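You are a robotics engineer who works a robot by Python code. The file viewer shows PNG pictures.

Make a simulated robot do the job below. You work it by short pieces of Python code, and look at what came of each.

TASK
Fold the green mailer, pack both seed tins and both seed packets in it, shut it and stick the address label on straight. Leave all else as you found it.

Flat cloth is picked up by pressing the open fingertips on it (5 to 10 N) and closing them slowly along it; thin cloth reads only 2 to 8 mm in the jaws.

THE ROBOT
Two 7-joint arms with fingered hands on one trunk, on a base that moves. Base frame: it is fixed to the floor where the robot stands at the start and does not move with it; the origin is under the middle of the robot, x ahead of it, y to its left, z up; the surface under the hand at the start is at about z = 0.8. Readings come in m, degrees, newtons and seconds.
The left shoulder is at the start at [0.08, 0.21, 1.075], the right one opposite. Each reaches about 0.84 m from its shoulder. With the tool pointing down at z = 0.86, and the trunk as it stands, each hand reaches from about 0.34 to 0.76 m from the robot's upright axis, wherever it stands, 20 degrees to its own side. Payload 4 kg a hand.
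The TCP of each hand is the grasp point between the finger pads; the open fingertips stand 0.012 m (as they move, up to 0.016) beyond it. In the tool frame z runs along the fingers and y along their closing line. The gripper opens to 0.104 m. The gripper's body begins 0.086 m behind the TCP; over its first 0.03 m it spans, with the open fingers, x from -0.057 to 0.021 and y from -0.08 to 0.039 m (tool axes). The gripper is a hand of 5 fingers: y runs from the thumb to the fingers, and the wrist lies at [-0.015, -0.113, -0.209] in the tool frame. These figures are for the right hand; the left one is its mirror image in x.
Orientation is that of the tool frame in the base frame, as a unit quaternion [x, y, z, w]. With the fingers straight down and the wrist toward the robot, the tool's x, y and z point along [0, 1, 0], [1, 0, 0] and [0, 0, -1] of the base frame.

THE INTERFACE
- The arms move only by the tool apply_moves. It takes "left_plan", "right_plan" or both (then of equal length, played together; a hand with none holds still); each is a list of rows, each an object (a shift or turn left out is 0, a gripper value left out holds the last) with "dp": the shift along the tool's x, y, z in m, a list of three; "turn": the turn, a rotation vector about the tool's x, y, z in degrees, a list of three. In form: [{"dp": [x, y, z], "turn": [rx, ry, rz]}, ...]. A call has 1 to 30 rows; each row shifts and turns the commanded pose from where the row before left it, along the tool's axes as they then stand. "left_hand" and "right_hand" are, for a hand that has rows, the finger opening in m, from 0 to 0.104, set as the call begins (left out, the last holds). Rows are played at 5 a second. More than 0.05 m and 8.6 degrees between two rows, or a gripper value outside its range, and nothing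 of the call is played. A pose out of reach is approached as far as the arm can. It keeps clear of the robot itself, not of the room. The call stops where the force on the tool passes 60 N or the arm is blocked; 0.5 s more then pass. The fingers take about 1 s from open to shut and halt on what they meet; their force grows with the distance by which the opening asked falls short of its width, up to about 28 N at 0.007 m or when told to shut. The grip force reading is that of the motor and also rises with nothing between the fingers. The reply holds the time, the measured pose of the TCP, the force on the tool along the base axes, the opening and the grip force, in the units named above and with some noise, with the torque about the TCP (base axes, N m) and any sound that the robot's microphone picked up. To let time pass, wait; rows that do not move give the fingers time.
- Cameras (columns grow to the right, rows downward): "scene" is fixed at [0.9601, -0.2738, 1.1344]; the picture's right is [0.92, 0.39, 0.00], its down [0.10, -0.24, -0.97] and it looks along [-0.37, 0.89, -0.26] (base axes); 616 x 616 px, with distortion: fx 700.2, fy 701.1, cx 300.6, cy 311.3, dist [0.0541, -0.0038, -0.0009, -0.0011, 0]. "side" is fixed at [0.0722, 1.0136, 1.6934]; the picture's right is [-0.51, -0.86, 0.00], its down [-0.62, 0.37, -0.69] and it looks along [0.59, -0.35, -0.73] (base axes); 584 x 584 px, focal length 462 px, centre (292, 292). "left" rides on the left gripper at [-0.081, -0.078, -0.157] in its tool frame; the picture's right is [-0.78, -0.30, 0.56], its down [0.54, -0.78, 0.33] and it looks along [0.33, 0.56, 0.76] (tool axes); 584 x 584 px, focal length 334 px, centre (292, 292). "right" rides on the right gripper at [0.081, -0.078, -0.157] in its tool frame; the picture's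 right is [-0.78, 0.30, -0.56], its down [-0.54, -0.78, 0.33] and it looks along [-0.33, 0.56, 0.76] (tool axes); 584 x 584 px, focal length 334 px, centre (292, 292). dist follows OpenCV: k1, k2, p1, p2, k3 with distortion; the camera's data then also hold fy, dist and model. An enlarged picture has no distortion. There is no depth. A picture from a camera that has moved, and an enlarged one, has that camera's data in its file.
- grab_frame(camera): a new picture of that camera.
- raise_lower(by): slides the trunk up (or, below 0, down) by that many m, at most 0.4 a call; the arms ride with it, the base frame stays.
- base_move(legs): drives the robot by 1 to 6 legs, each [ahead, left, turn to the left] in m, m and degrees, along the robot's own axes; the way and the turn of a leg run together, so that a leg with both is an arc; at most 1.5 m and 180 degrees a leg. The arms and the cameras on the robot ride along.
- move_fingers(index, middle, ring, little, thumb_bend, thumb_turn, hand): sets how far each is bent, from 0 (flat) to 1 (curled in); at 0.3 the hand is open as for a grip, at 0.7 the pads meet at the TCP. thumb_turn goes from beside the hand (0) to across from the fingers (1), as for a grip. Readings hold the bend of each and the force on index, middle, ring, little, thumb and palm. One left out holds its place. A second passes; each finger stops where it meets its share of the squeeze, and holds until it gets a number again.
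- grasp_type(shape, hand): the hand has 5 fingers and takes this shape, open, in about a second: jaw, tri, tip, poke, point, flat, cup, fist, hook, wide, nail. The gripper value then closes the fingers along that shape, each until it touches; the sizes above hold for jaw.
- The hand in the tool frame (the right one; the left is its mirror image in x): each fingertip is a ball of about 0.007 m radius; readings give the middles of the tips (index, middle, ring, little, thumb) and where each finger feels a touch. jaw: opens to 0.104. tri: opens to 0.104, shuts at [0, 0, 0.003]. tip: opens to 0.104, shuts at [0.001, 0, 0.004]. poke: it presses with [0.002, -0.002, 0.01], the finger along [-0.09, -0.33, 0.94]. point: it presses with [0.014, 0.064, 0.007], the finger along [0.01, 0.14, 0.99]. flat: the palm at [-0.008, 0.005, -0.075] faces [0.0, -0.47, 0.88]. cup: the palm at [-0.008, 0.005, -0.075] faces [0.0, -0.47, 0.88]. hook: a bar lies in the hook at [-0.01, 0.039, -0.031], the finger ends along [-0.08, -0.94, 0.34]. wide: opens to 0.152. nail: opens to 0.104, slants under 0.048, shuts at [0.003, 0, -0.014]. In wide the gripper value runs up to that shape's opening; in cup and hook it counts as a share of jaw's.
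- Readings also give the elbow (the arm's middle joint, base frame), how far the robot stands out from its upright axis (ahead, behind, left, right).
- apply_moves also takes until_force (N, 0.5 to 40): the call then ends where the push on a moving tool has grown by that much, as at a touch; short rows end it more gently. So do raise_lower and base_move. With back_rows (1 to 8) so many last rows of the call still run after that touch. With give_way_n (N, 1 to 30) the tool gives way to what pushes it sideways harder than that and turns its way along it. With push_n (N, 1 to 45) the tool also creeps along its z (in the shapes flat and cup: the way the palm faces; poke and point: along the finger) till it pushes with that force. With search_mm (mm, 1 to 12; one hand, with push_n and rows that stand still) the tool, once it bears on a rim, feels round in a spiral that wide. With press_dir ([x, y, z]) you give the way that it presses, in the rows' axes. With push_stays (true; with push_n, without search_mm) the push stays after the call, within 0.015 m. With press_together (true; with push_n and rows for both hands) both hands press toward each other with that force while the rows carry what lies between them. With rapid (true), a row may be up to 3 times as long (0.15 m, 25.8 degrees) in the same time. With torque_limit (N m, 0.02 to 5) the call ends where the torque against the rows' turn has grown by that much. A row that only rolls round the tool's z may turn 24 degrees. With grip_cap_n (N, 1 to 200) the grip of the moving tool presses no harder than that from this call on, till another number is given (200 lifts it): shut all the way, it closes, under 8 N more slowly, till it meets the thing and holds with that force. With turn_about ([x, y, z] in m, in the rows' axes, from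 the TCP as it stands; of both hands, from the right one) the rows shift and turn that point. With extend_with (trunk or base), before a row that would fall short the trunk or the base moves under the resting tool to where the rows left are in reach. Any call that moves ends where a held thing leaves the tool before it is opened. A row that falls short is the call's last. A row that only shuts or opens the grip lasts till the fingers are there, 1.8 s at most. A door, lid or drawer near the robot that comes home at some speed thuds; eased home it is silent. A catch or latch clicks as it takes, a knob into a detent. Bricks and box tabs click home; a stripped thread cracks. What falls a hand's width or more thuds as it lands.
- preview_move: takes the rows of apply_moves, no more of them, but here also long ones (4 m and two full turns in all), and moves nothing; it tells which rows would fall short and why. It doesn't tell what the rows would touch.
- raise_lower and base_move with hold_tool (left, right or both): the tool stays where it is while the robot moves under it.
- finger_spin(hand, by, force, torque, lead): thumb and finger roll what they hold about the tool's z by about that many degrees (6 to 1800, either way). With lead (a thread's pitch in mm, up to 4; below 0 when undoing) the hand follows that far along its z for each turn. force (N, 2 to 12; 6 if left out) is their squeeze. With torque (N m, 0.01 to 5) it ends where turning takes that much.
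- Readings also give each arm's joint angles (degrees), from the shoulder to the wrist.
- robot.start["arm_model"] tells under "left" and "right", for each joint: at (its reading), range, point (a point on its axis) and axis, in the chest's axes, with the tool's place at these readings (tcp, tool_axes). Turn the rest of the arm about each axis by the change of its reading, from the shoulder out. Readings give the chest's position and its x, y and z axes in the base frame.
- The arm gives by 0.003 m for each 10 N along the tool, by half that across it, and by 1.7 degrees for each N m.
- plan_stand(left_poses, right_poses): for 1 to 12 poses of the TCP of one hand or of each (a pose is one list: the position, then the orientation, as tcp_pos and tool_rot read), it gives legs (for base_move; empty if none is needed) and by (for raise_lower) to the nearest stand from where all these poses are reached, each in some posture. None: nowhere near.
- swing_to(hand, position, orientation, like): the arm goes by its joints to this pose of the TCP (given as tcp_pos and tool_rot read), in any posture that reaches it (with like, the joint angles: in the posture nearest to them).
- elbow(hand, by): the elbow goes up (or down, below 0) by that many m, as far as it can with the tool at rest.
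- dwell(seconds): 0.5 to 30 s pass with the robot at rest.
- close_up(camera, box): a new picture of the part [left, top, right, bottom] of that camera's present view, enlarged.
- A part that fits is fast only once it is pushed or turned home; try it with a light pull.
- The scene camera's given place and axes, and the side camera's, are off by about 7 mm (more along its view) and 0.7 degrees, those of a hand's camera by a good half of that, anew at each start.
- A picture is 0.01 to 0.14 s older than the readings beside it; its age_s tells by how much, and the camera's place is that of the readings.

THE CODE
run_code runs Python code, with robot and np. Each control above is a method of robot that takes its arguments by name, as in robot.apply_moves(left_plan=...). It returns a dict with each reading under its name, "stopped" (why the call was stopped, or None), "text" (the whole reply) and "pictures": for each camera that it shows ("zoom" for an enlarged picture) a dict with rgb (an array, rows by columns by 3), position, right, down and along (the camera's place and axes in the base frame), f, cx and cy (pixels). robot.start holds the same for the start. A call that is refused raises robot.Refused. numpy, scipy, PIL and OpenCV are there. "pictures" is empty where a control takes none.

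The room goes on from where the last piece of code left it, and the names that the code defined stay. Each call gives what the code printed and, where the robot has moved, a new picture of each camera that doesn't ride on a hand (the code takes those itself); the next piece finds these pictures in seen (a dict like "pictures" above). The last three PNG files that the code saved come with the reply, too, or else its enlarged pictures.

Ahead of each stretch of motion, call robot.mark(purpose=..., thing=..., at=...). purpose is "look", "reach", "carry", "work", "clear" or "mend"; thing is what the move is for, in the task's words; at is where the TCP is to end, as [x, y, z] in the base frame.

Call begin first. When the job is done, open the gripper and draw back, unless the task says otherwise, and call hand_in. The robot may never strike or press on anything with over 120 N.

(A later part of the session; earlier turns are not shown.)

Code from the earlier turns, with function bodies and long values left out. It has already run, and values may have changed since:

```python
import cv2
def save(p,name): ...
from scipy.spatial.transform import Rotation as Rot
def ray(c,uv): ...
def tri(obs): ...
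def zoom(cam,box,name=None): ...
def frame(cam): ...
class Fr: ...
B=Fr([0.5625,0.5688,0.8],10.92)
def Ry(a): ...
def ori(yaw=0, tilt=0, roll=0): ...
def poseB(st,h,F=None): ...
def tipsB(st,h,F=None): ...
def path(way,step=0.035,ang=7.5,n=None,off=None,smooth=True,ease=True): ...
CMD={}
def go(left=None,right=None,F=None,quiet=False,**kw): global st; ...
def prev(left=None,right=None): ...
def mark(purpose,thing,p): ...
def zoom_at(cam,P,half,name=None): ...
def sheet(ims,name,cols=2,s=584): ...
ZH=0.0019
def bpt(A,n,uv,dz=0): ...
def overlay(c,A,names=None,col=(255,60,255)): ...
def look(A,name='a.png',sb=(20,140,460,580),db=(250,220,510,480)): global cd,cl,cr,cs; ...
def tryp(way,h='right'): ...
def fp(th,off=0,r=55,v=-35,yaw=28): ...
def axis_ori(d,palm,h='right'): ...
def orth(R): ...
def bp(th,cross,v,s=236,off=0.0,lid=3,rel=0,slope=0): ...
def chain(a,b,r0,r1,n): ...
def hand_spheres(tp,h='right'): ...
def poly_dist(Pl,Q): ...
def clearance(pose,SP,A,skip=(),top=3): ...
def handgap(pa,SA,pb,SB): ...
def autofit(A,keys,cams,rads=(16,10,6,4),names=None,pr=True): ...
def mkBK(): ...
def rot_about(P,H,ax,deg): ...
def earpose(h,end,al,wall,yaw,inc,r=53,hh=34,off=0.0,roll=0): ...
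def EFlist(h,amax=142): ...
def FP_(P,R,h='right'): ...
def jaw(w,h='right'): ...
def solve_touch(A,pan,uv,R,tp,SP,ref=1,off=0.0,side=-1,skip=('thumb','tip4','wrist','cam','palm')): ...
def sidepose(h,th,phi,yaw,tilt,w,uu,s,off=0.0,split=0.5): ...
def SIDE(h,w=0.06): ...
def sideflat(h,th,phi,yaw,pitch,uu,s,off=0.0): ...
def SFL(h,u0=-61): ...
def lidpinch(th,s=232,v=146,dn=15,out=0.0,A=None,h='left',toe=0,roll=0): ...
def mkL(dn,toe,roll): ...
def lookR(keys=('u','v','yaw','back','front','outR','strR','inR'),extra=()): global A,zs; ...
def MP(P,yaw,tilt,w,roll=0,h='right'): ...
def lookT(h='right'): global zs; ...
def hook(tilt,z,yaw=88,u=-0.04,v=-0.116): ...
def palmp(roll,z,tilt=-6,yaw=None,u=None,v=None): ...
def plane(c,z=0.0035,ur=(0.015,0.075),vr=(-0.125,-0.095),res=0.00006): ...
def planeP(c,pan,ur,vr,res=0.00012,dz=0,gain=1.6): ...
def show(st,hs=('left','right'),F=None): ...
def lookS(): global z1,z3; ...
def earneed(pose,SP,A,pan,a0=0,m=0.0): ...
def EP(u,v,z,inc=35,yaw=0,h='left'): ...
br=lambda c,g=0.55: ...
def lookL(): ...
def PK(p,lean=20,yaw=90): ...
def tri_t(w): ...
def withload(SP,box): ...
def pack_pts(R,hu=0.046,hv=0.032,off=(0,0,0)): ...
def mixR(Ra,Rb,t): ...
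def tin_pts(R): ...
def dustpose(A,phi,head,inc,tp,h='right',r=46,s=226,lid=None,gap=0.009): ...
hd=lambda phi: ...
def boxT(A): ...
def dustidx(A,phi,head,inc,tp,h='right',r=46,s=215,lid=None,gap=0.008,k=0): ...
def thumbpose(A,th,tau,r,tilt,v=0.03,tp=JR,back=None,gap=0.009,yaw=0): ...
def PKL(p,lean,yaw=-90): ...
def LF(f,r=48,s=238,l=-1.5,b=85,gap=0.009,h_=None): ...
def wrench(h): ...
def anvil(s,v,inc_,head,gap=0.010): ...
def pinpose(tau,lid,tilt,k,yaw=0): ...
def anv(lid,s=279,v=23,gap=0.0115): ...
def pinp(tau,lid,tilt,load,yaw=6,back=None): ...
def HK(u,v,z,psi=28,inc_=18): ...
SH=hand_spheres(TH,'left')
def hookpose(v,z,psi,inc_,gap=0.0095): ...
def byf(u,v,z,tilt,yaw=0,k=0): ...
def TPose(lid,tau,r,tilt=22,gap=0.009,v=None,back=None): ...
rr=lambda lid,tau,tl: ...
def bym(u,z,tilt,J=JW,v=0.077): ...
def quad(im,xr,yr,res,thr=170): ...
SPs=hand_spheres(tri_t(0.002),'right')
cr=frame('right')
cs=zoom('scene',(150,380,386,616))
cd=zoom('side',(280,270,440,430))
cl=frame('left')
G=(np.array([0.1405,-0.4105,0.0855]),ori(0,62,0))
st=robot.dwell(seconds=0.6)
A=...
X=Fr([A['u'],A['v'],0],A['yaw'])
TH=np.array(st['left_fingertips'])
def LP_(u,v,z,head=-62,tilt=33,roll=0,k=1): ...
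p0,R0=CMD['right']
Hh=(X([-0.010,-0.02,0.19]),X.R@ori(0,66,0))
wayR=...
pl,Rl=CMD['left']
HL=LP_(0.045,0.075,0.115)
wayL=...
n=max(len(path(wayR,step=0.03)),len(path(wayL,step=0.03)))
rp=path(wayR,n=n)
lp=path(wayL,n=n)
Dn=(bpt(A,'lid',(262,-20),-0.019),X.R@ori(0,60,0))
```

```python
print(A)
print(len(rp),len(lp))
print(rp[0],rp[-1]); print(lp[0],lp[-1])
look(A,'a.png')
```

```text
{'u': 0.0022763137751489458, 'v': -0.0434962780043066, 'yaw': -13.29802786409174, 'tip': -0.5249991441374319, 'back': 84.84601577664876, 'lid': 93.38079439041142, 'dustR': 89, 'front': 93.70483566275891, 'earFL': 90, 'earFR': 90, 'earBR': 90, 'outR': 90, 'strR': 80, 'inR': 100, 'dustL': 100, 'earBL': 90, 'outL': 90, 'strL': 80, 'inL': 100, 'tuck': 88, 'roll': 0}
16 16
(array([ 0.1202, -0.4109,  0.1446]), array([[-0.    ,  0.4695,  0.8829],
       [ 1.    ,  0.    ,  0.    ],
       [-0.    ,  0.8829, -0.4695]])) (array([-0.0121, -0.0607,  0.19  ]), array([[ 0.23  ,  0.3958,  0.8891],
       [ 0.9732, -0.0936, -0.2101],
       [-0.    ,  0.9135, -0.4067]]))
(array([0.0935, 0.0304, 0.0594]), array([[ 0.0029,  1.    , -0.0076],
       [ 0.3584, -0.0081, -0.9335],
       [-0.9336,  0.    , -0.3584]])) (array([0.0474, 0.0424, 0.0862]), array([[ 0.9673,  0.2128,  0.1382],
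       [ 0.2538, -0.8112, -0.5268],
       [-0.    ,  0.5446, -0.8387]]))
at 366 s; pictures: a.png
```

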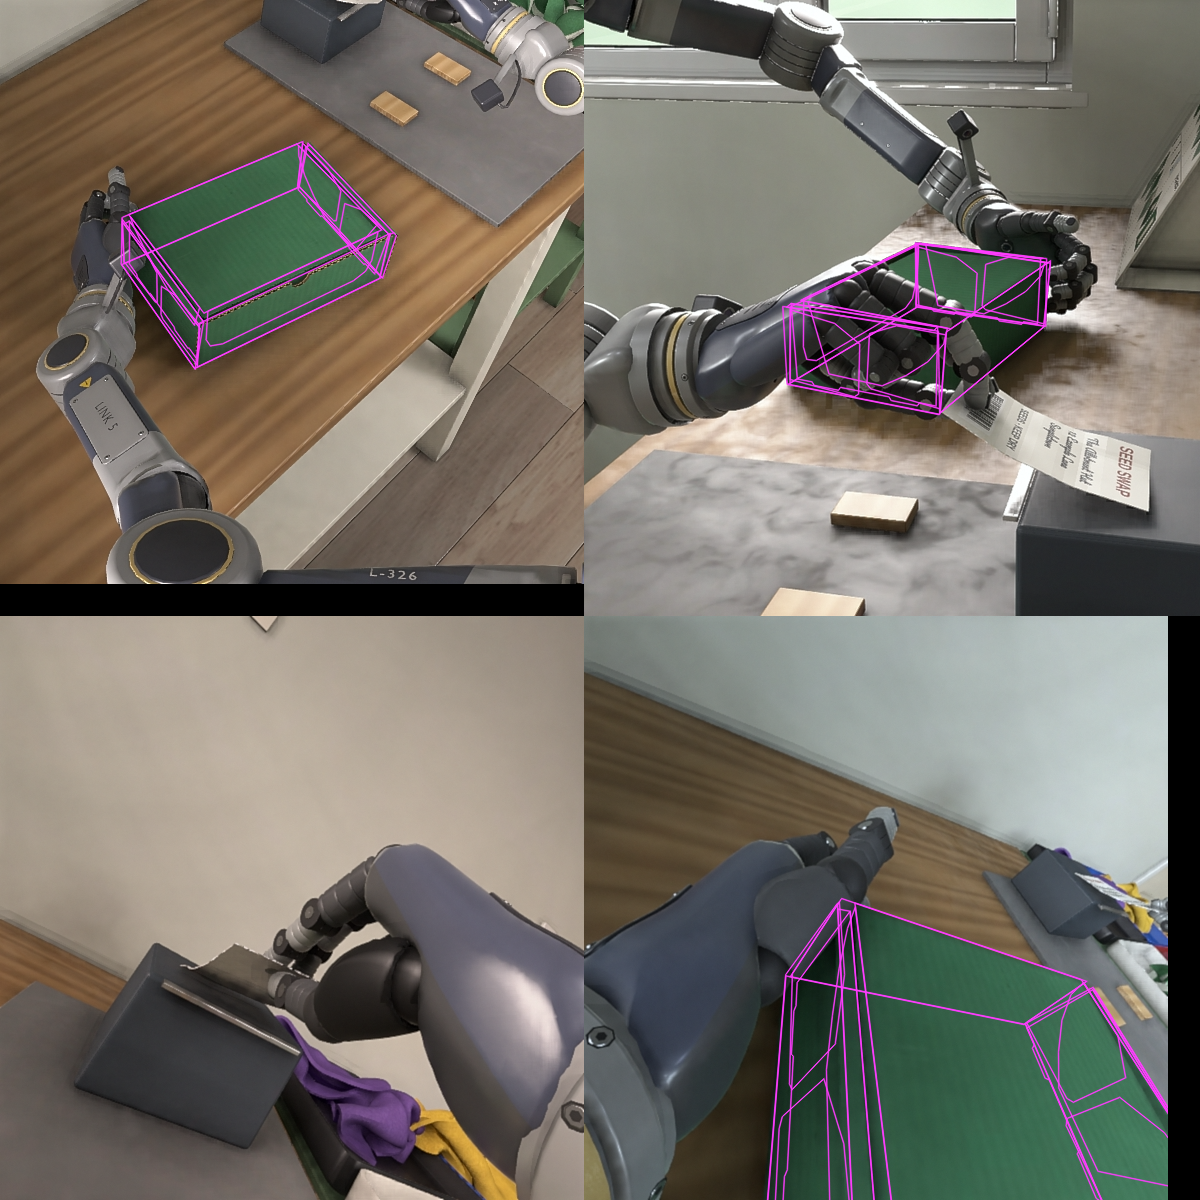

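```python
for (p,R),(q,Q) in zip(rp,lp): print(np.round(p,3),np.round(q,3), clearance((q,Q),SH,A,top=1))
print(prev(left=lp,right=rp))
c1=zoom_at('scene',[0.16,-0.41,0.11],90)
c2=zoom_at('left',[0.2,0.3,0.1],120)
c3=zoom_at('side',[0.2,0.3,0.1],60)
c4=zoom_at('right',[0.15,-0.41,0.11],90)
W=np.zeros((1200,1200,3),np.uint8)
for c,(y,x) in zip((c1,c2,c3,c4),((0,0),(0,600),(600,0),(600,600))): W[y:y+600,x:x+600]=cv2.resize(c['rgb'],(600,600))
save(W,'a.png')
```

```text
[ 0.12  -0.411  0.145] [0.094 0.03  0.059] ['tip0-back 15']
[ 0.108 -0.411  0.168] [0.095 0.038 0.076] ['tip2-back 19']
[ 0.094 -0.399  0.183] [0.095 0.042 0.093] ['tip2-back 22']
[ 0.08  -0.371  0.194] [0.094 0.045 0.106] ['tip2-back 32']
[ 0.067 -0.344  0.198] [0.094 0.048 0.11 ] ['tip2-back 38']
[ 0.057 -0.319  0.2  ] [0.091 0.05  0.11 ] ['tip2-back 40']
[ 0.047 -0.293  0.201] [0.086 0.053 0.108] ['tip2-back 41']
[ 0.037 -0.266  0.202] [0.08  0.056 0.107] ['tip2-outL 40']
[ 0.028 -0.238  0.203] [0.073 0.058 0.105] ['tip2-outL 39']
[ 0.021 -0.211  0.203] [0.066 0.06  0.103] ['tip2-strL 37']
[ 0.013 -0.183  0.203] [0.06  0.061 0.1  ] ['tip2-strL 37']
[ 0.007 -0.156  0.202] [0.056 0.061 0.098] ['tip2-strL 37']
[ 0.    -0.129  0.199] [0.053 0.058 0.095] ['tip2-strL 37']
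[-0.005 -0.101  0.196] [0.05  0.053 0.092] ['tip2-strL 36']
[-0.01  -0.073  0.192] [0.048 0.046 0.088] ['tip1-lid 34']
[-0.012 -0.061  0.19 ] [0.047 0.042 0.086] ['tip1-lid 33']
every row is in reach
True
at 366 s; pictures: scene, side, a.png
```

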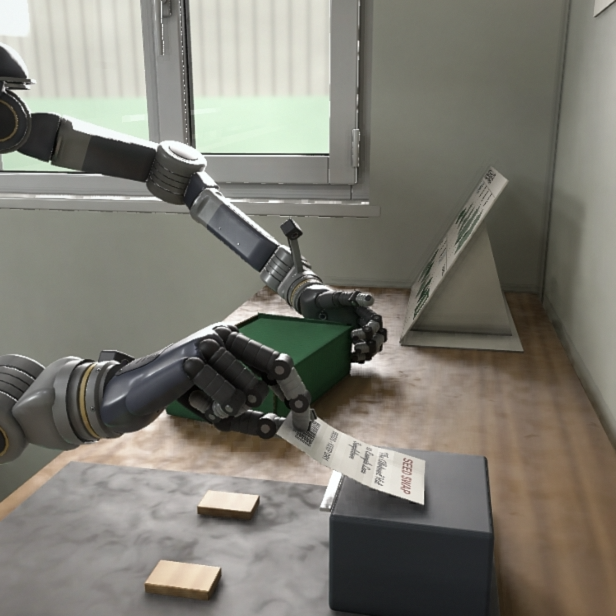

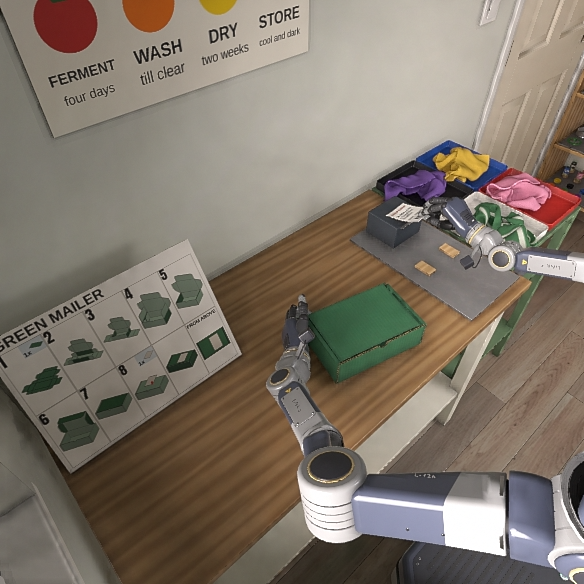

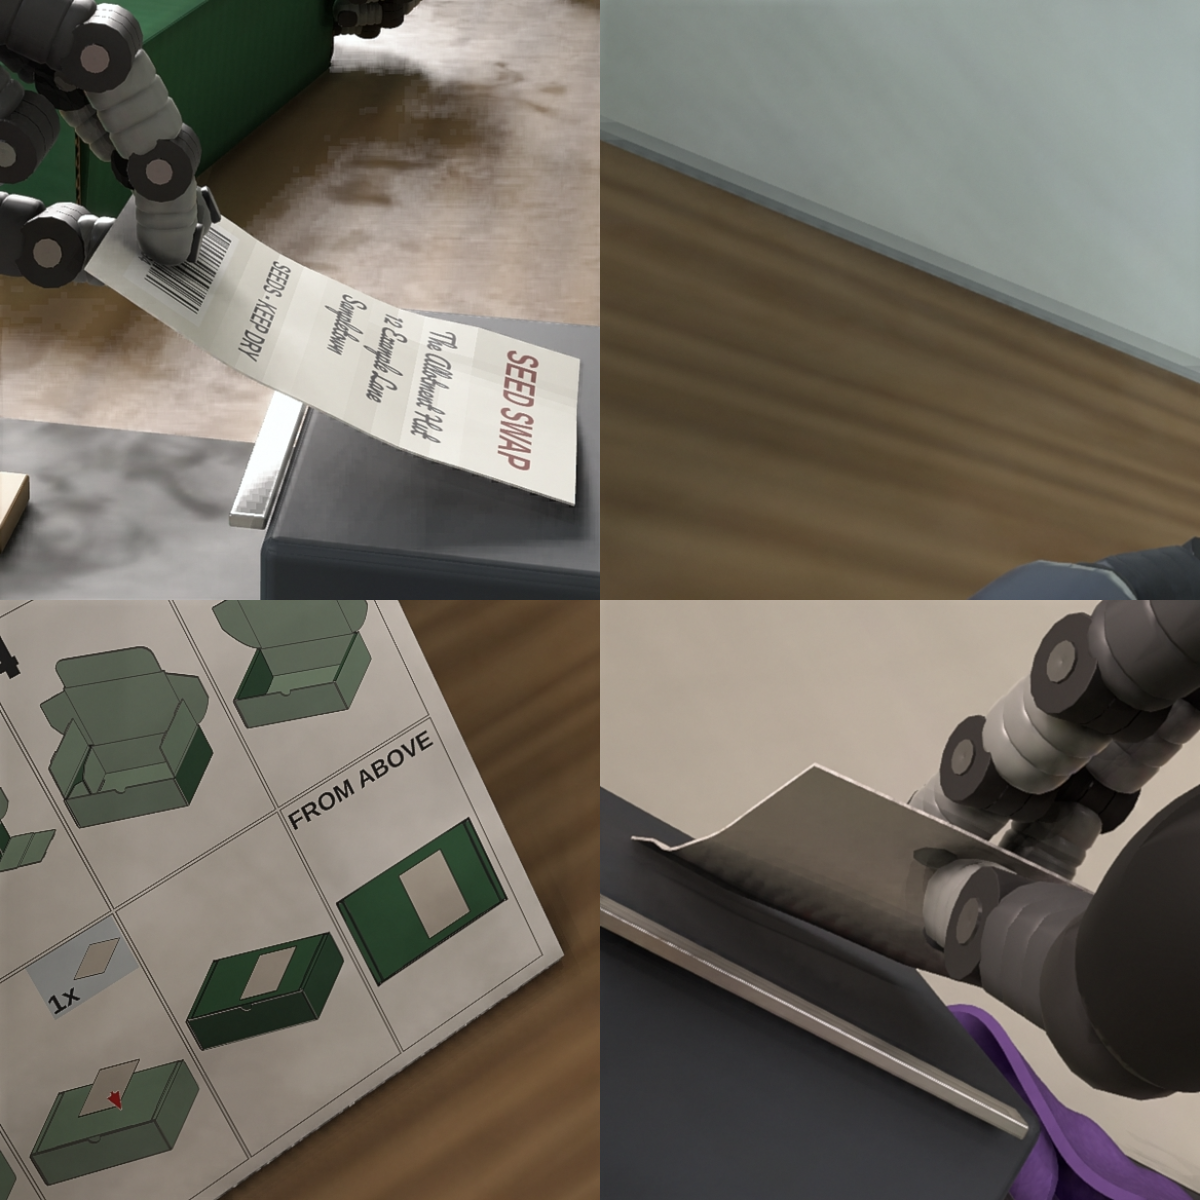

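```python
mark('carry','address label',rp[-1][0])
st=go(left=lp,right=rp)
look(None,'a.png',sb=(130,200,400,470),db=(280,240,460,420))
```

```text
t 370.0 stopped None
  left p [0.0467 0.0435 0.0868] z [ 0.14 -0.53 -0.84] y [ 0.21 -0.81  0.55] F [-0.1 -0.5 -0.9] w 0.0401 ff [0.0, 0.1, 0.1, 0.1, 0.1, 0.1] 
     q [30.1, 80.5, -109.3, 46.0, -3.8, 55.2, 78.1] elb [-0.259  0.347  0.308]
  right p [-0.0119 -0.0613  0.1874] z [ 0.89 -0.21 -0.41] y [ 0.39 -0.1   0.91] F [-0.1  0.  -0.2] w 0.0 ff [3.1, 2.1, 0.0, 0.0, 6.0, 0.1] 
     q [15.7, 42.6, -87.1, 93.6, -60.4, -87.1, 86.2] elb [-0.313 -0.313  0.13 ]
at 370 s; pictures: scene, side, a.png
```

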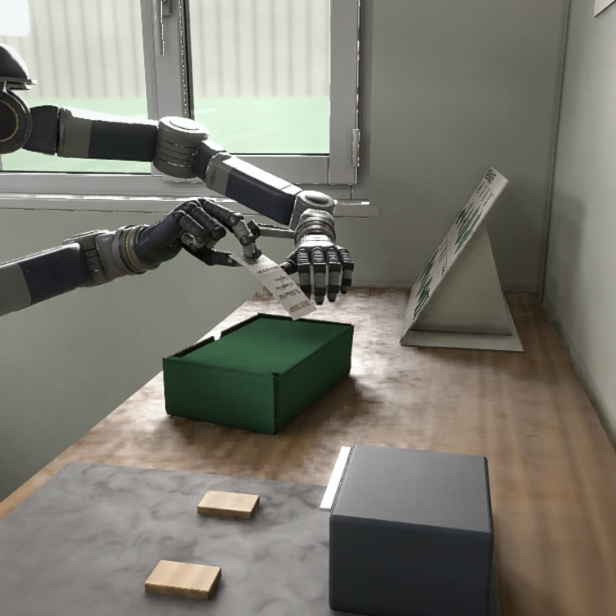

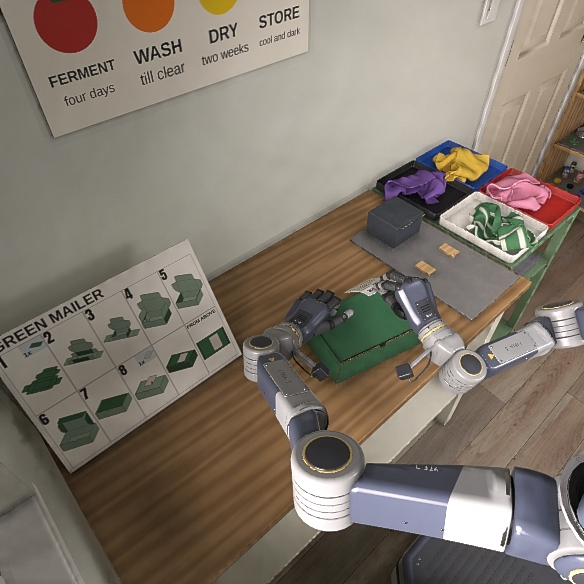

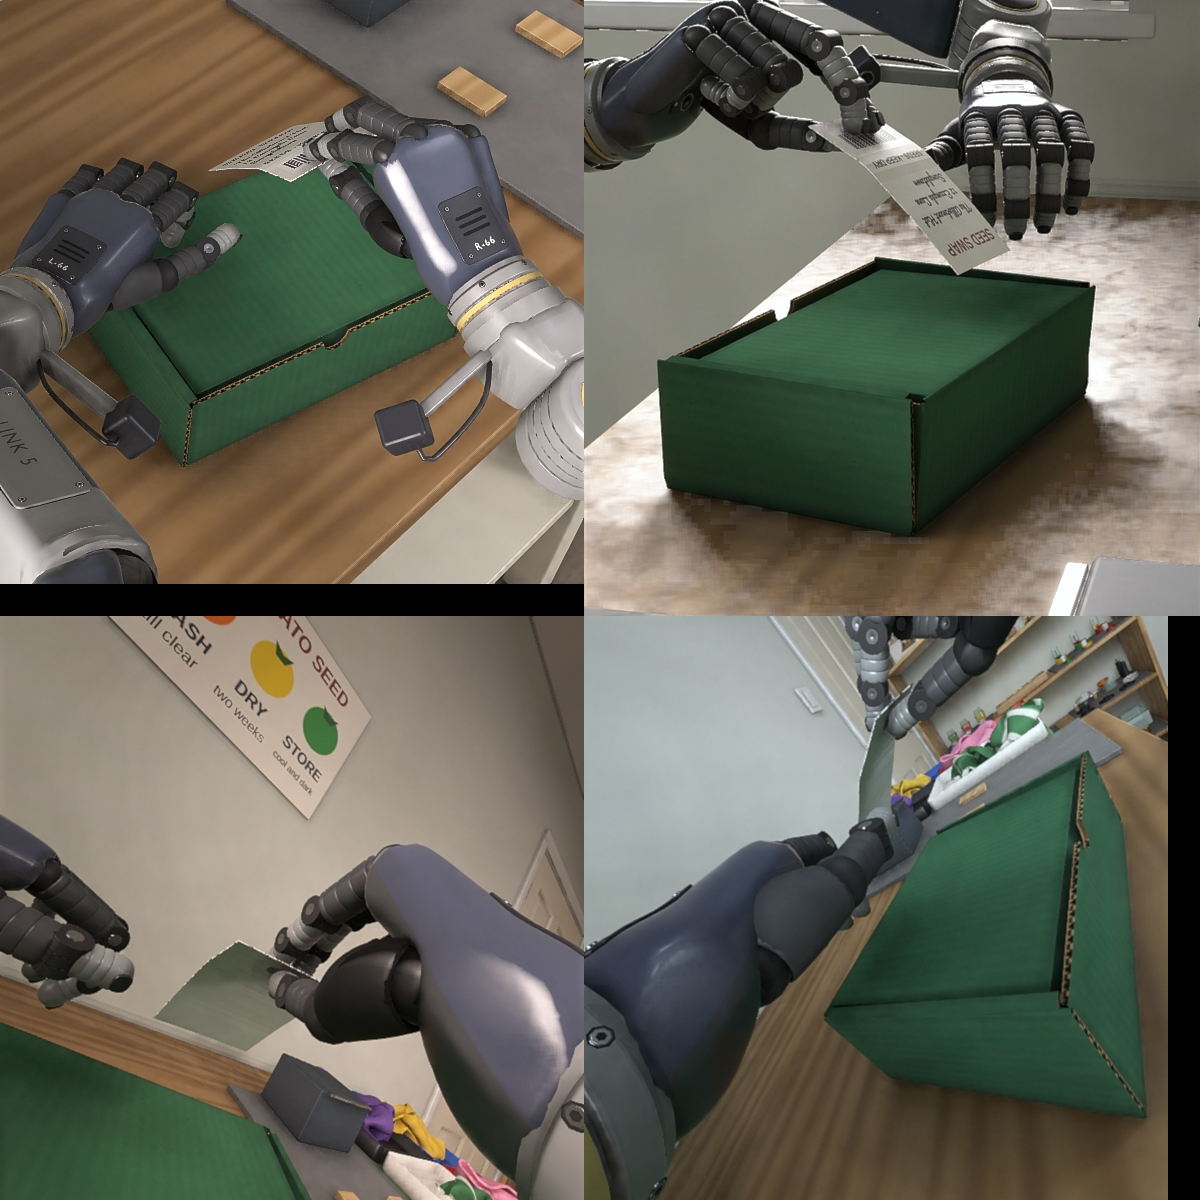

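```python
z1=zoom('scene',[220,230,330,340]); z2=zoom('side',[330,255,400,325]); z3=zoom('right',[140,300,340,500]); z4=zoom('left',[220,50,420,250])
W=np.zeros((616+584,584+616,3),np.uint8); W[:584,:584]=z2['rgb']; W[:616,584:]=z1['rgb']; W[616:,:584]=z3['rgb']; W[616:,584:1168]=z4['rgb']; save(W,'a.png')
```

```text
at 370 s; pictures: a.png
```

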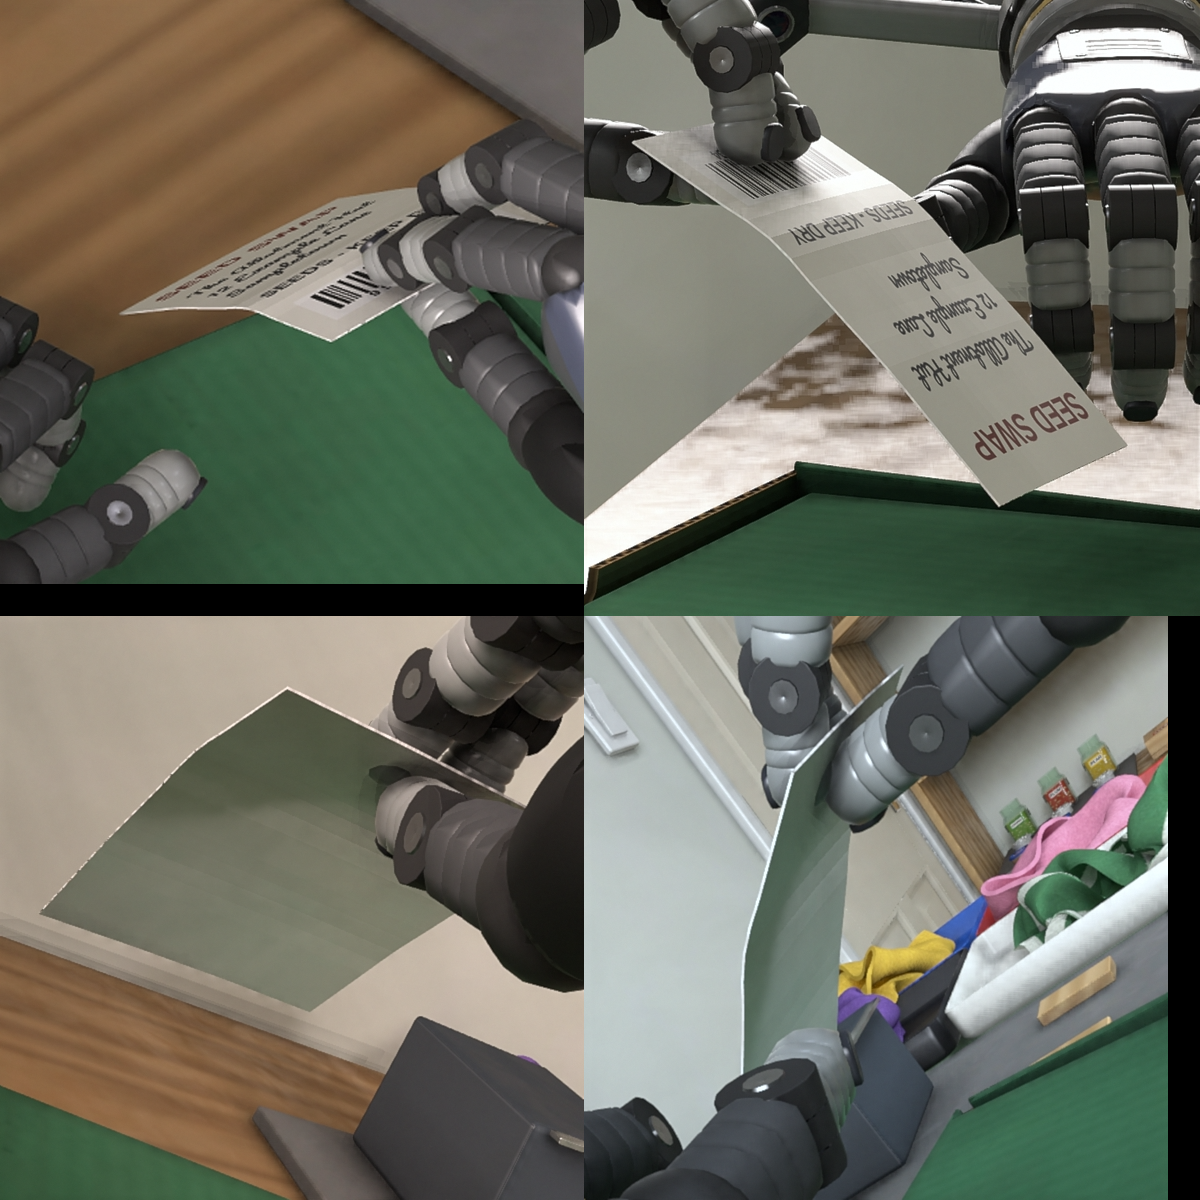

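```python
print([k for k in dir(B) if not k.startswith('_')])
def toX(Pbase): return X.inv(B.inv(Pbase))
obs={'FL':[(z1,(1126-584,446)),(z2,(120,314)),(z3,(41,912-616))],
 'FR':[(z1,(999-584,506)),(z3,(311,1011-616))],
 'NL':[(z2,(332,341)),(z3,(288,688-616))],
 'NR':[(z1,(633-584,143)),(z4,(903-584,667-616))]}
Lc={}
for k,o in obs.items():
    P,r=tri(o); Lc[k]=toX(P); print(k,np.round(Lc[k],4),np.round(r,4))
for a,b in (('FL','FR'),('NL','NR'),('FL','NL'),('FR','NR')):
    d=Lc[a]-Lc[b]; print(a,b,np.round(d,4),round(np.linalg.norm(d),4),np.degrees(np.arctan2(d[1],d[0])).round(1))
print('tcp',X.inv(poseB(st,'right')[0]), X.inv(CMD['right'][0])); print(np.round([X.inv(t) for t in tipsB(st,'right')],4))
```

```text
['R', 'deg', 'inv', 'o']
FL [0.0667 0.0177 0.1173] [0.0002 0.0006 0.0007]
FR [ 0.0705 -0.0572  0.1219] [0.0002 0.0002]
NL [-0.0199  0.0175  0.1886] [0.0007 0.0007]
NR [-0.0107 -0.0652  0.1939] [0.0013 0.0013]
FL FR [-0.0038  0.0749 -0.0046] 0.0751 92.9
NL NR [-0.0092  0.0827 -0.0053] 0.0834 96.3
FL NL [ 0.0866  0.0002 -0.0713] 0.1122 0.2
FR NR [ 0.0812  0.0081 -0.072 ] 0.1088 5.7
tcp [-0.0097 -0.0206  0.1874] [-0.01 -0.02  0.19]
[[-0.0043 -0.0125  0.1897]
 [-0.0047 -0.0294  0.1907]
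 [-0.0701 -0.0453  0.2097]
 [-0.0771 -0.0576  0.21  ]
 [-0.0107 -0.0208  0.1806]]
at 370 s; pictures: none, as the robot has not moved
```

```python
look(None,'a.png',sb=(150,260,370,480),db=(295,270,435,410))
A1=autofit(dict(A),['u','v','yaw','back','front'],[cs,cd,cl,cr],(8,5,3),names=['base','front','back','outL','outR','strL','strR'])
print(A1)
ims=[overlay(c,A1) for c in (cd,cs,cr,cl)]
W=np.zeros((616+584,584+616,3),np.uint8); W[:584,:584]=ims[0]; W[:616,584:]=ims[1]; W[616:,:584]=ims[2]; W[616:,584:1168]=ims[3]; save(W,'b.png')
```

```text
fit u=0.0036(0.2) v=-0.0433(0.2) yaw=-13.1(0.1) back=84.3(0.4) front=91.1(0.6) n 299 med 0.52
{'u': 0.003618926195738562, 'v': -0.04332893593624112, 'yaw': -13.124970582403185, 'tip': -0.5249991441374319, 'back': 84.33045823956213, 'lid': 93.38079439041142, 'dustR': 89, 'front': 91.13614572992009, 'earFL': 90, 'earFR': 90, 'earBR': 90, 'outR': 90, 'strR': 80, 'inR': 100, 'dustL': 100, 'earBL': 90, 'outL': 90, 'strL': 80, 'inL': 100, 'tuck': 88, 'roll': 0}
at 370 s; pictures: a.png, b.png
```

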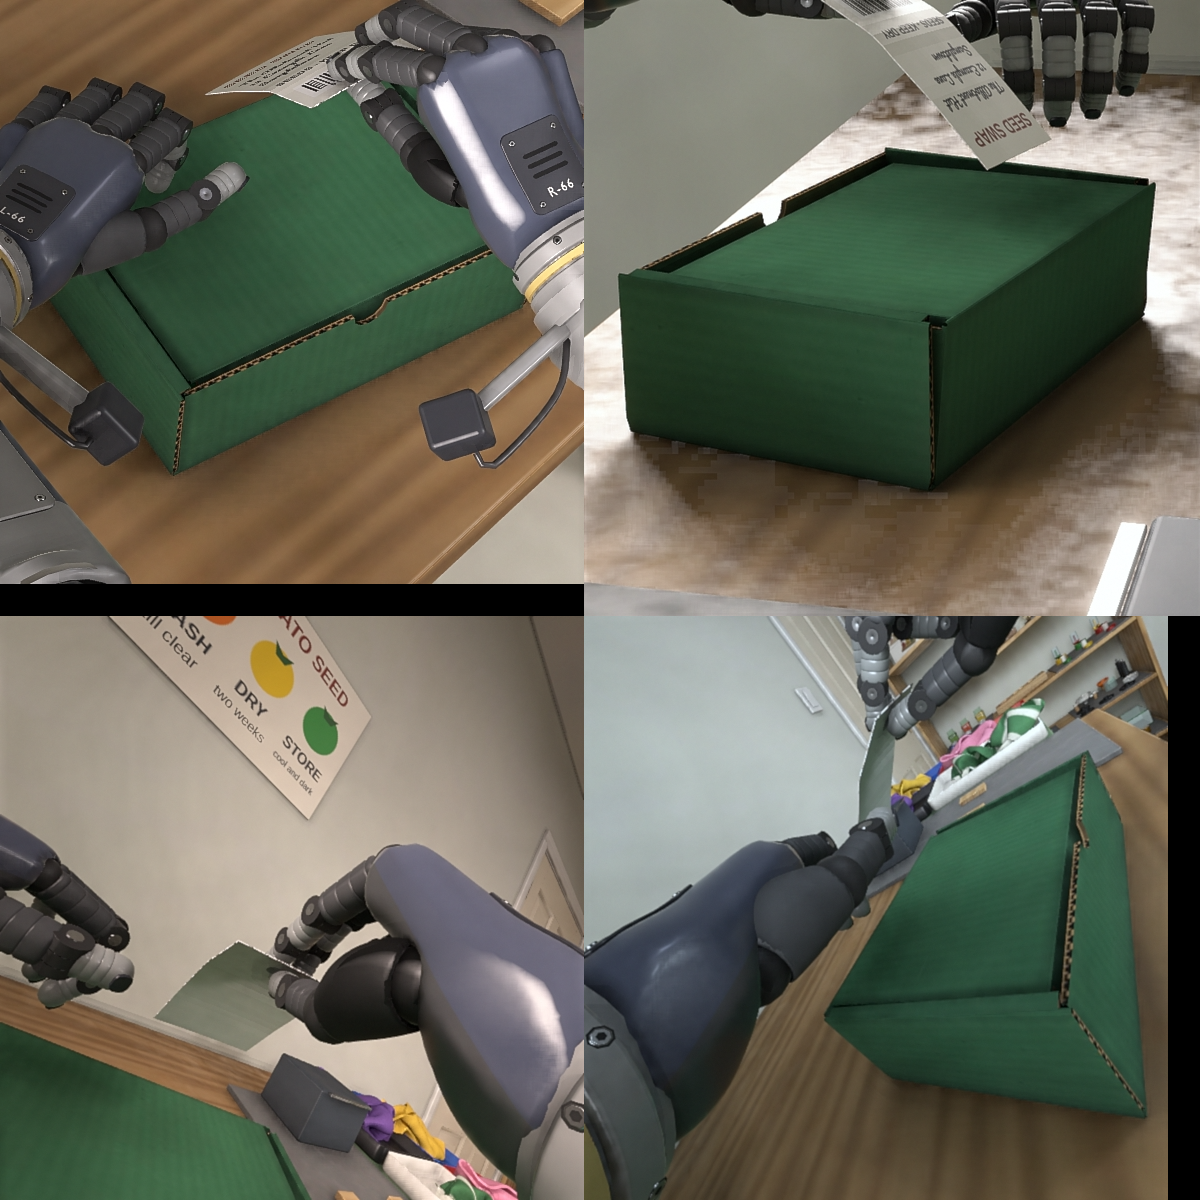

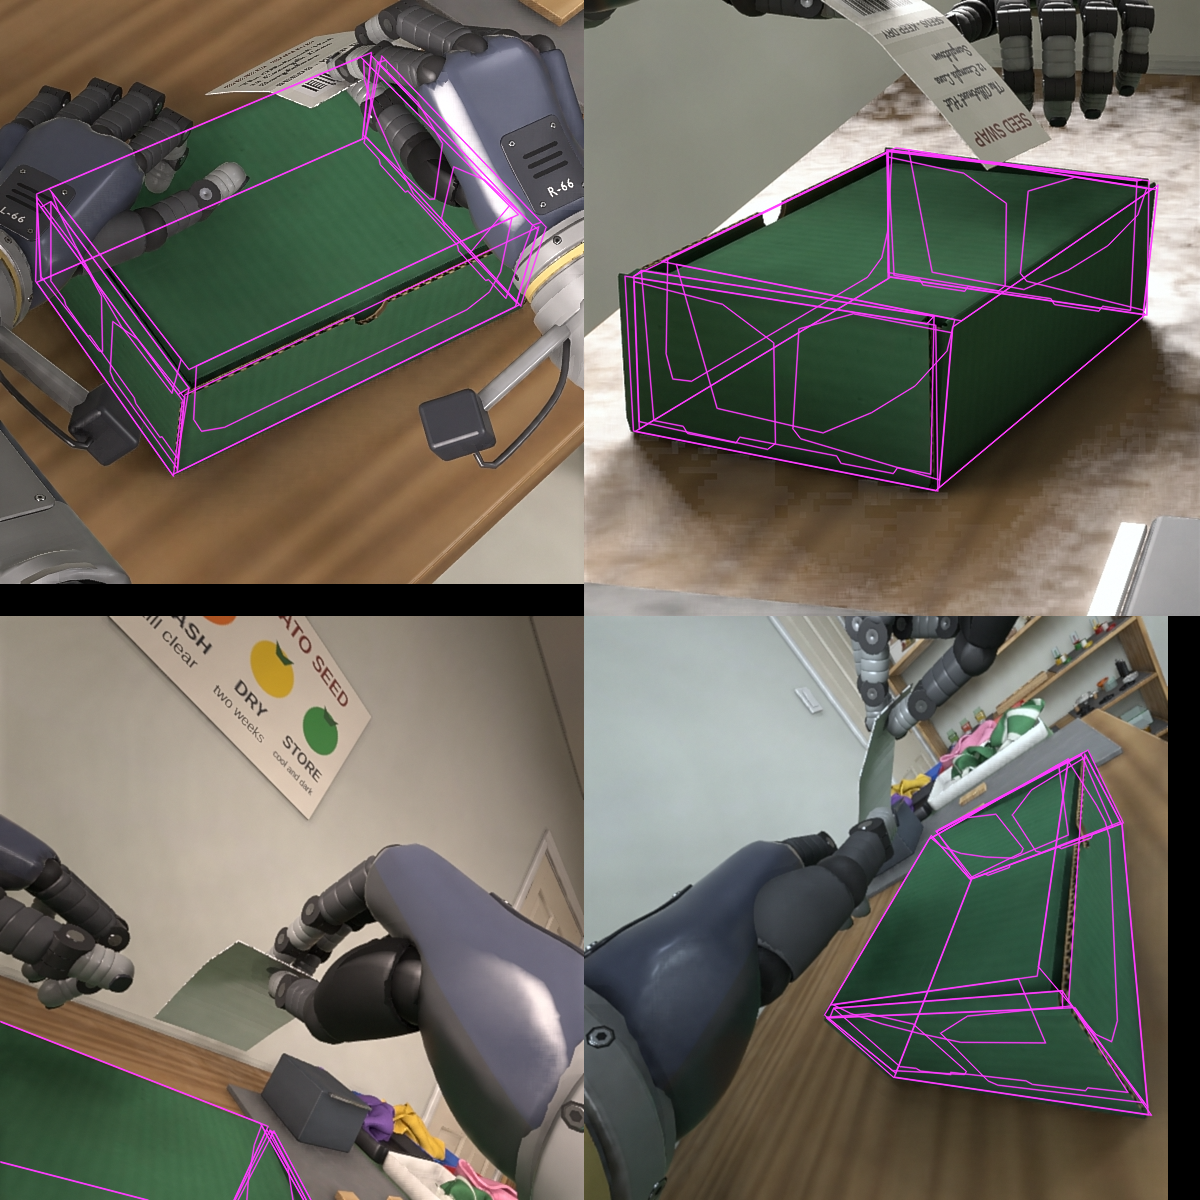

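```python
A=A1; X=Fr([A['u'],A['v'],0],A['yaw'])
Pn=X([-0.065,0.107,0.07])
y1=zoom_at('side',Pn,16); y2=zoom_at('scene',Pn,25); y3=zoom_at('left',Pn,50); y4=zoom_at('left',X([-0.065,-0.107,0.07]),50)
W=np.zeros((616+584,584+616,3),np.uint8); W[:584,:584]=y1['rgb']; W[:616,584:]=y2['rgb']; W[616:,:584]=y3['rgb']; W[616:,584:1168]=y4['rgb']
save(np.clip((W/255.)**0.6*255,0,255).astype(np.uint8),'a.png')
```

```text
at 370 s; pictures: a.png
```

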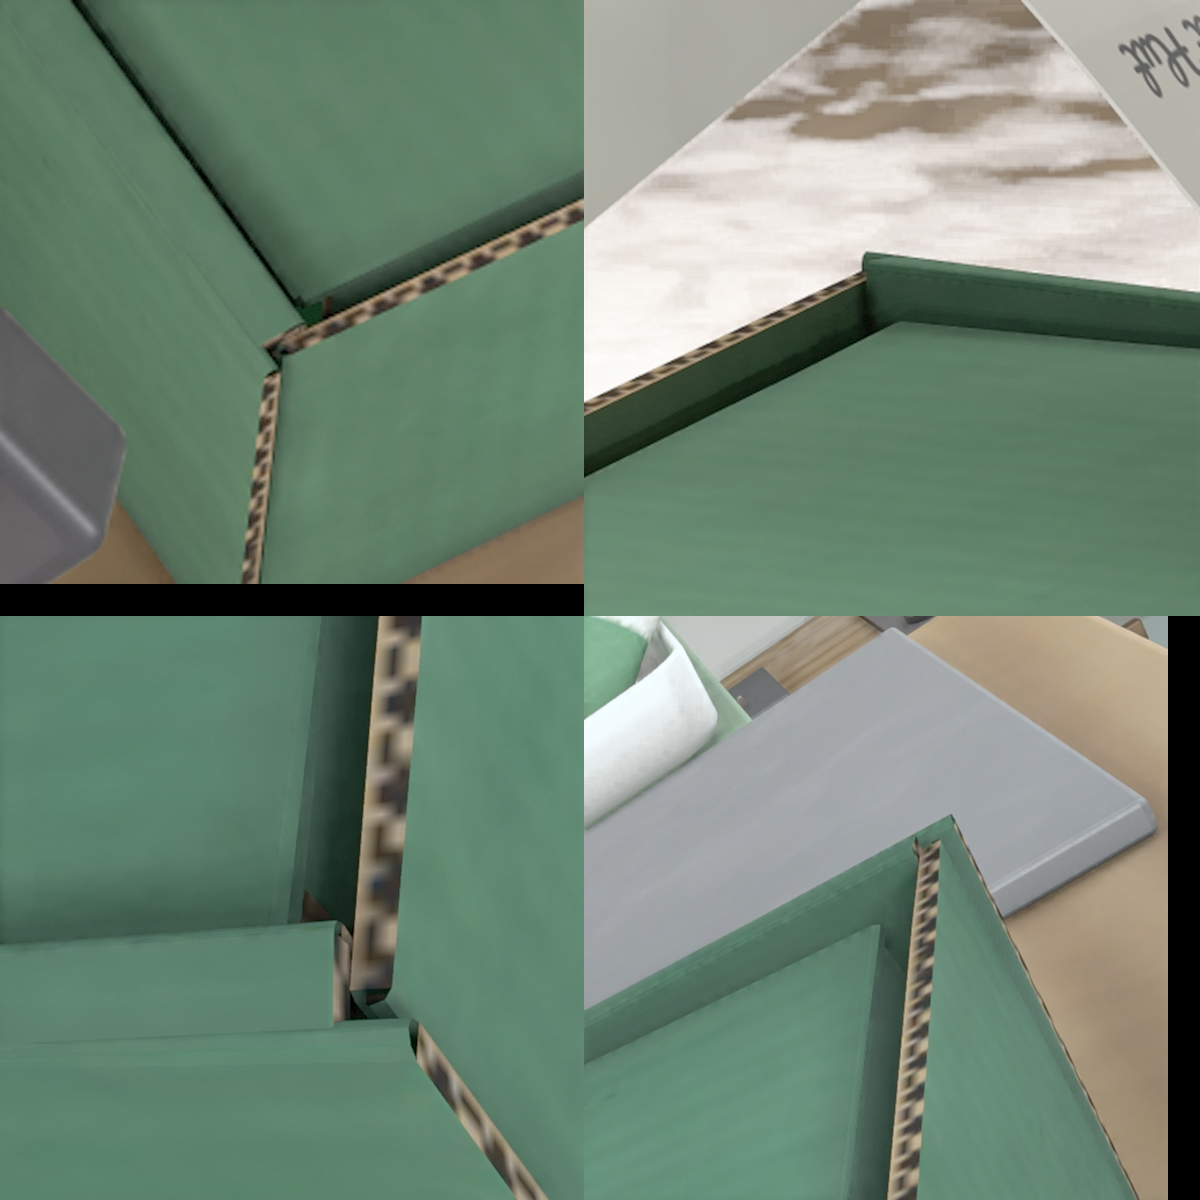

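```python
def onv(c,uv,v):
    o=toX(c['position']); d=toX(c['position']+ray(c,uv))-o; return o+d*(v-o[1])/d[1]
def onu(c,uv,u):
    o=toX(c['position']); d=toX(c['position']+ray(c,uv))-o; return o+d*(u-o[0])/d[0]
print('lid FL corner (scene)',onv(y2,(897-584,322),0.107)); print('wall top FL',onv(y2,(866-584,255),0.111)); print('front top FL',onv(y2,(864-584,276),0.109))
print('lid left edge further',onv(y2,(1199-584,349),0.107),'wall',onv(y2,(1199-584,295),0.111))
print('lid FR corner (left cam)',onv(y4,(876-584,925-616),-0.107),'wall',onv(y4,(915-584,838-616),-0.110))
print('lid hinge R (scene)',onv(cs,(945-584,322),-0.107),'hinge L',onv(cs,(1146-584,184),0.107))
print(X.inv(bpt(A,'lid',(145,0),-0.001)),X.inv(bpt(A,'lid',(289,0),-0.001)),ZH)
```

```text
lid FL corner (scene) [-0.0657  0.107   0.0697]
wall top FL [-0.0719  0.111   0.0764]
front top FL [-0.0712  0.109   0.0743]
lid left edge further [-0.0251  0.107   0.0709] wall [-0.027   0.111   0.0763]
lid FR corner (left cam) [-0.0641 -0.107   0.0684] wall [-0.0716 -0.11    0.0756]
lid hinge R (scene) [ 0.0736 -0.107   0.071 ] hinge L [0.0777 0.107  0.0748]
[ 0.0811 -0.      0.0736] [-0.0628 -0.      0.0793] 0.0019
at 370 s; pictures: none, as the robot has not moved
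```

```python
A['lid']=97.6
print(X.inv(bpt(A,'lid',(145,0),-0.001)),X.inv(bpt(A,'lid',(289,0),-0.001)))
print(np.round(TH,4))
print('left tips now',np.round([X.inv(t) for t in tipsB(st,'left')],4))
def tipsX(pose,T): return np.round([X.inv(pose[0]+pose[1]@t) for t in T],3)
for head in (-90,-75,-62,-45,-30):
  for tilt,roll in ((40,0),):
    P=LP_(0.045,0.0,0.080,head,tilt,roll); print(head,tilt,tipsX(P,TH).tolist())
```

```text
[ 0.081  -0.      0.0736] [-0.0629 -0.      0.0687]
[[-0.0079  0.0323 -0.0161]
 [ 0.0095  0.0379 -0.0097]
 [ 0.028   0.0313 -0.0159]
 [ 0.0462  0.0206 -0.0297]
 [-0.0492  0.0471 -0.0426]]
left tips now [[ 0.0237  0.0746  0.1179]
 [ 0.043   0.0755  0.1157]
 [ 0.0551  0.092   0.1173]
 [ 0.0635  0.1151  0.123 ]
 [-0.0138  0.0571  0.1482]]
-90 40 [[0.028, 0.008, 0.081], [0.045, 0.0, 0.08], [0.064, 0.009, 0.081], [0.082, 0.026, 0.084], [-0.014, 0.014, 0.111]]
-75 40 [[0.026, 0.004, 0.081], [0.045, 0.0, 0.08], [0.061, 0.014, 0.081], [0.074, 0.035, 0.084], [-0.015, -0.002, 0.111]]
-62 40 [[0.026, -0.001, 0.081], [0.045, 0.0, 0.08], [0.057, 0.017, 0.081], [0.065, 0.04, 0.084], [-0.013, -0.015, 0.111]]
-45 40 [[0.027, -0.006, 0.081], [0.045, 0.0, 0.08], [0.052, 0.019, 0.081], [0.052, 0.044, 0.084], [-0.006, -0.032, 0.111]]
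-30 40 [[0.029, -0.011, 0.081], [0.045, 0.0, 0.08], [0.046, 0.021, 0.081], [0.041, 0.045, 0.084], [0.003, -0.044, 0.111]]
at 370 s; pictures: none, as the robot has not moved
```

```python
def edge_line(c,p0,p1,half=6,n=30):
    g=cv2.GaussianBlur(c['rgb'].astype(np.float32),(0,0),1.0); p0=np.array(p0,float); p1=np.array(p1,float); d=(p1-p0)/np.linalg.norm(p1-p0); nn=np.array([-d[1],d[0]]); pts=[]
    for t in np.linspace(0.08,0.92,n):
        q=p0+(p1-p0)*t; s=np.arange(-half,half+.01,0.25); xy=(q[None]+s[:,None]*nn[None]-0.5).astype(np.float32)
        v=cv2.remap(g,xy[None,:,0],xy[None,:,1],cv2.INTER_LINEAR)[0]; gr=np.linalg.norm(np.gradient(v,axis=0),axis=1); pts.append(q+s[gr.argmax()]*nn)
    pts=np.array(pts); vx,vy,x0,y0=cv2.fitLine(pts.astype(np.float32),cv2.DIST_HUBER,0.5,0.01,0.01).ravel()
    a=np.array([x0,y0]); dd=np.array([vx,vy]); res=np.median(np.abs((pts-a)@np.array([-vy,vx])))
    return a-dd*80,a+dd*80,res
def planeX(c,p0,p1):
    a,b,res=edge_line(c,p0,p1); n=np.cross(ray(c,a),ray(c,b)); n/=np.linalg.norm(n); return X.R.T@B.R.T@n,res
L=[('far scene',z1,(999-584,506),(1126-584,446)),('far right',z3,(41,296),(311,395)),('far side',z2,(120,314),(330,198)),('near right',z3,(288,72),(370,113)),('near side',z2,(332,341),(415,298)),('near scene',z1,(633-584,143),(705-584,126))]
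N=[]
for nm,c,a,b in L:
    n,res=planeX(c,a,b); N.append(n); print(nm,np.round(n,3),round(res,2))
N=np.array(N)
for sel in ([0,1,2],[3,4,5],[0,1,2,3,4,5],[0,2],[1,2]):
    a=np.linalg.svd(N[sel])[2][-1]; a*=np.sign(a[1]); print(sel,np.round(a,4),'yaw',np.degrees(-a[0]).round(1),'roll',np.degrees(a[2]).round(1),np.round(N@a,3))
```

```text
far scene [ 0.484 -0.031 -0.875] 0.25
far right [-0.27  -0.077 -0.96 ] 0.27
far side [-0.818 -0.083 -0.569] 0.46
near right [ 0.011 -0.081 -0.997] 0.06
near side [-0.842 -0.101 -0.53 ] 0.15
near scene [ 0.242 -0.05  -0.969] 1.4
[0, 1, 2] [-0.0552  0.9963 -0.0654] yaw 3.2 roll -3.7 [-0.001  0.001 -0.001 -0.016 -0.019  0.   ]
[3, 4, 5] [-0.0735  0.9945 -0.0752] yaw 4.2 roll -4.3 [-0.001  0.015  0.02  -0.006  0.001  0.005]
[0, 1, 2, 3, 4, 5] [-0.0629  0.9955 -0.0705] yaw 3.6 roll -4.0 [ 0.     0.008  0.009 -0.011 -0.01   0.003]
[0, 2] [-0.0554  0.9963 -0.0663] yaw 3.2 roll -3.8 [-0.     0.002  0.    -0.015 -0.019  0.001]
[1, 2] [-0.057   0.9963 -0.0639] yaw 3.3 roll -3.7 [-0.003  0.    -0.    -0.017 -0.019 -0.002]
at 370 s; pictures: none, as the robot has not moved
```

```python
CMD['right']=poseB(st,'right'); CMD['left']=poseB(st,'left')
a=np.array([-0.058,0.996,-0.067]); a/=np.linalg.norm(a); ax=np.cross(a,[0,1,0]); Rc=Rot.from_rotvec(ax/np.linalg.norm(ax)*np.arcsin(np.linalg.norm(ax))).as_matrix()
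R0=X.R@Rc@X.R.T@CMD['right'][1]
def RT(t): return X.R@Ry(66-t)@X.R.T@R0   # tilt t
print(np.round(X.R.T@RT(66),3)); print(np.round(X.R.T@RT(60),3))
Lc={k:toX(tri(o)[0]) for k,o in obs.items()}
far=(Lc['FL']+Lc['FR'])/2; tcp=X.inv(CMD['right'][0]); dlt=Rc@(far-tcp); print('far-tcp',dlt,'tcp',tcp)
for t in (66,60,54,48):
  for z in (0.088,0.092,0.096):
    P=(X([-0.035,-0.02,z]),RT(t)); print(t,z,clearance(P,SPs,A,top=2))
Lp=LP_(0.045,-0.002,0.0795,-78,40)
print(tipsX(Lp,TH)); print(clearance(Lp,SH,A,skip=('tip0','tip1','tip2'),top=3))
print(handgap(Lp,SH,(X([-0.035,-0.02,0.092]),RT(60)),SPs))
```

```text
[[ 0.059  0.403  0.913]
 [ 0.996 -0.089 -0.025]
 [ 0.071  0.911 -0.406]]
[[ 0.066  0.496  0.866]
 [ 0.996 -0.089 -0.025]
 [ 0.064  0.864 -0.499]]
far-tcp [ 0.0784  0.0007 -0.0678] tcp [-0.0111 -0.0211  0.1874]
66 0.088 ['thumb-front -5', 'thumb-lid 0']
66 0.092 ['thumb-front -1', 'thumb-lid 4']
66 0.096 ['thumb-front 3', 'thumb-lid 8']
60 0.088 ['thumb-front -1', 'tip4-lid 2']
60 0.092 ['thumb-front 3', 'tip4-lid 6']
60 0.096 ['thumb-front 7', 'tip4-lid 10']
54 0.088 ['tip4-lid 2', 'thumb-front 3']
54 0.092 ['tip4-lid 6', 'thumb-front 7']
54 0.096 ['tip4-lid 10', 'thumb-front 11']
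48 0.088 ['tip4-lid 2', 'thumb-front 7']
48 0.092 ['tip4-lid 6', 'thumb-front 10']
48 0.096 ['tip4-lid 10', 'thumb-front 14']
[[ 0.026  0.003  0.081]
 [ 0.045 -0.002  0.079]
 [ 0.061  0.011  0.08 ]
 [ 0.075  0.031  0.084]
 [-0.015 -0.     0.111]]
['dist3-lid 3', 'dist3-back 5', 'thumb-strL 11']
tip4/dist0 6
at 370 s; pictures: none, as the robot has not moved
```

```python
P1=(X([-0.0155,-0.0207,0.151]),RT(66))
rp=path([CMD['right'],P1],step=0.014,ang=3)
print(len(rp))
if prev(right=rp):
    mark('carry','address label',P1[0]); st=go(right=rp)
    far_=X(X.inv(poseB(st,'right')[0])+dlt)
    z1=zoom_at('scene',(far_+poseB(st,'right')[0])/2,55); z2=zoom_at('side',(far_+poseB(st,'right')[0])/2,35); z3=zoom('right',[140,300,340,500]); z4=frame('left')
    W=np.zeros((616+584,584+616,3),np.uint8); W[:584,:584]=z2['rgb']; W[:616,584:]=z1['rgb']; W[616:,:584]=z3['rgb']; W[616:,584:1168]=z4['rgb']; save(W,'a.png')
```

```text
4
every row is in reach
t 371.1 stopped None
  right p [-0.0152 -0.0626  0.1514] z [ 0.88 -0.23 -0.4 ] y [ 0.37 -0.17  0.91] F [0.6 0.3 0.1] w 0.0 ff [3.1, 2.1, 0.1, 0.0, 6.0, 0.0] 
     q [12.3, 39.0, -86.5, 86.9, -64.4, -90.7, 94.1] elb [-0.325 -0.299  0.114]
at 371 s; pictures: scene, side, a.png
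```

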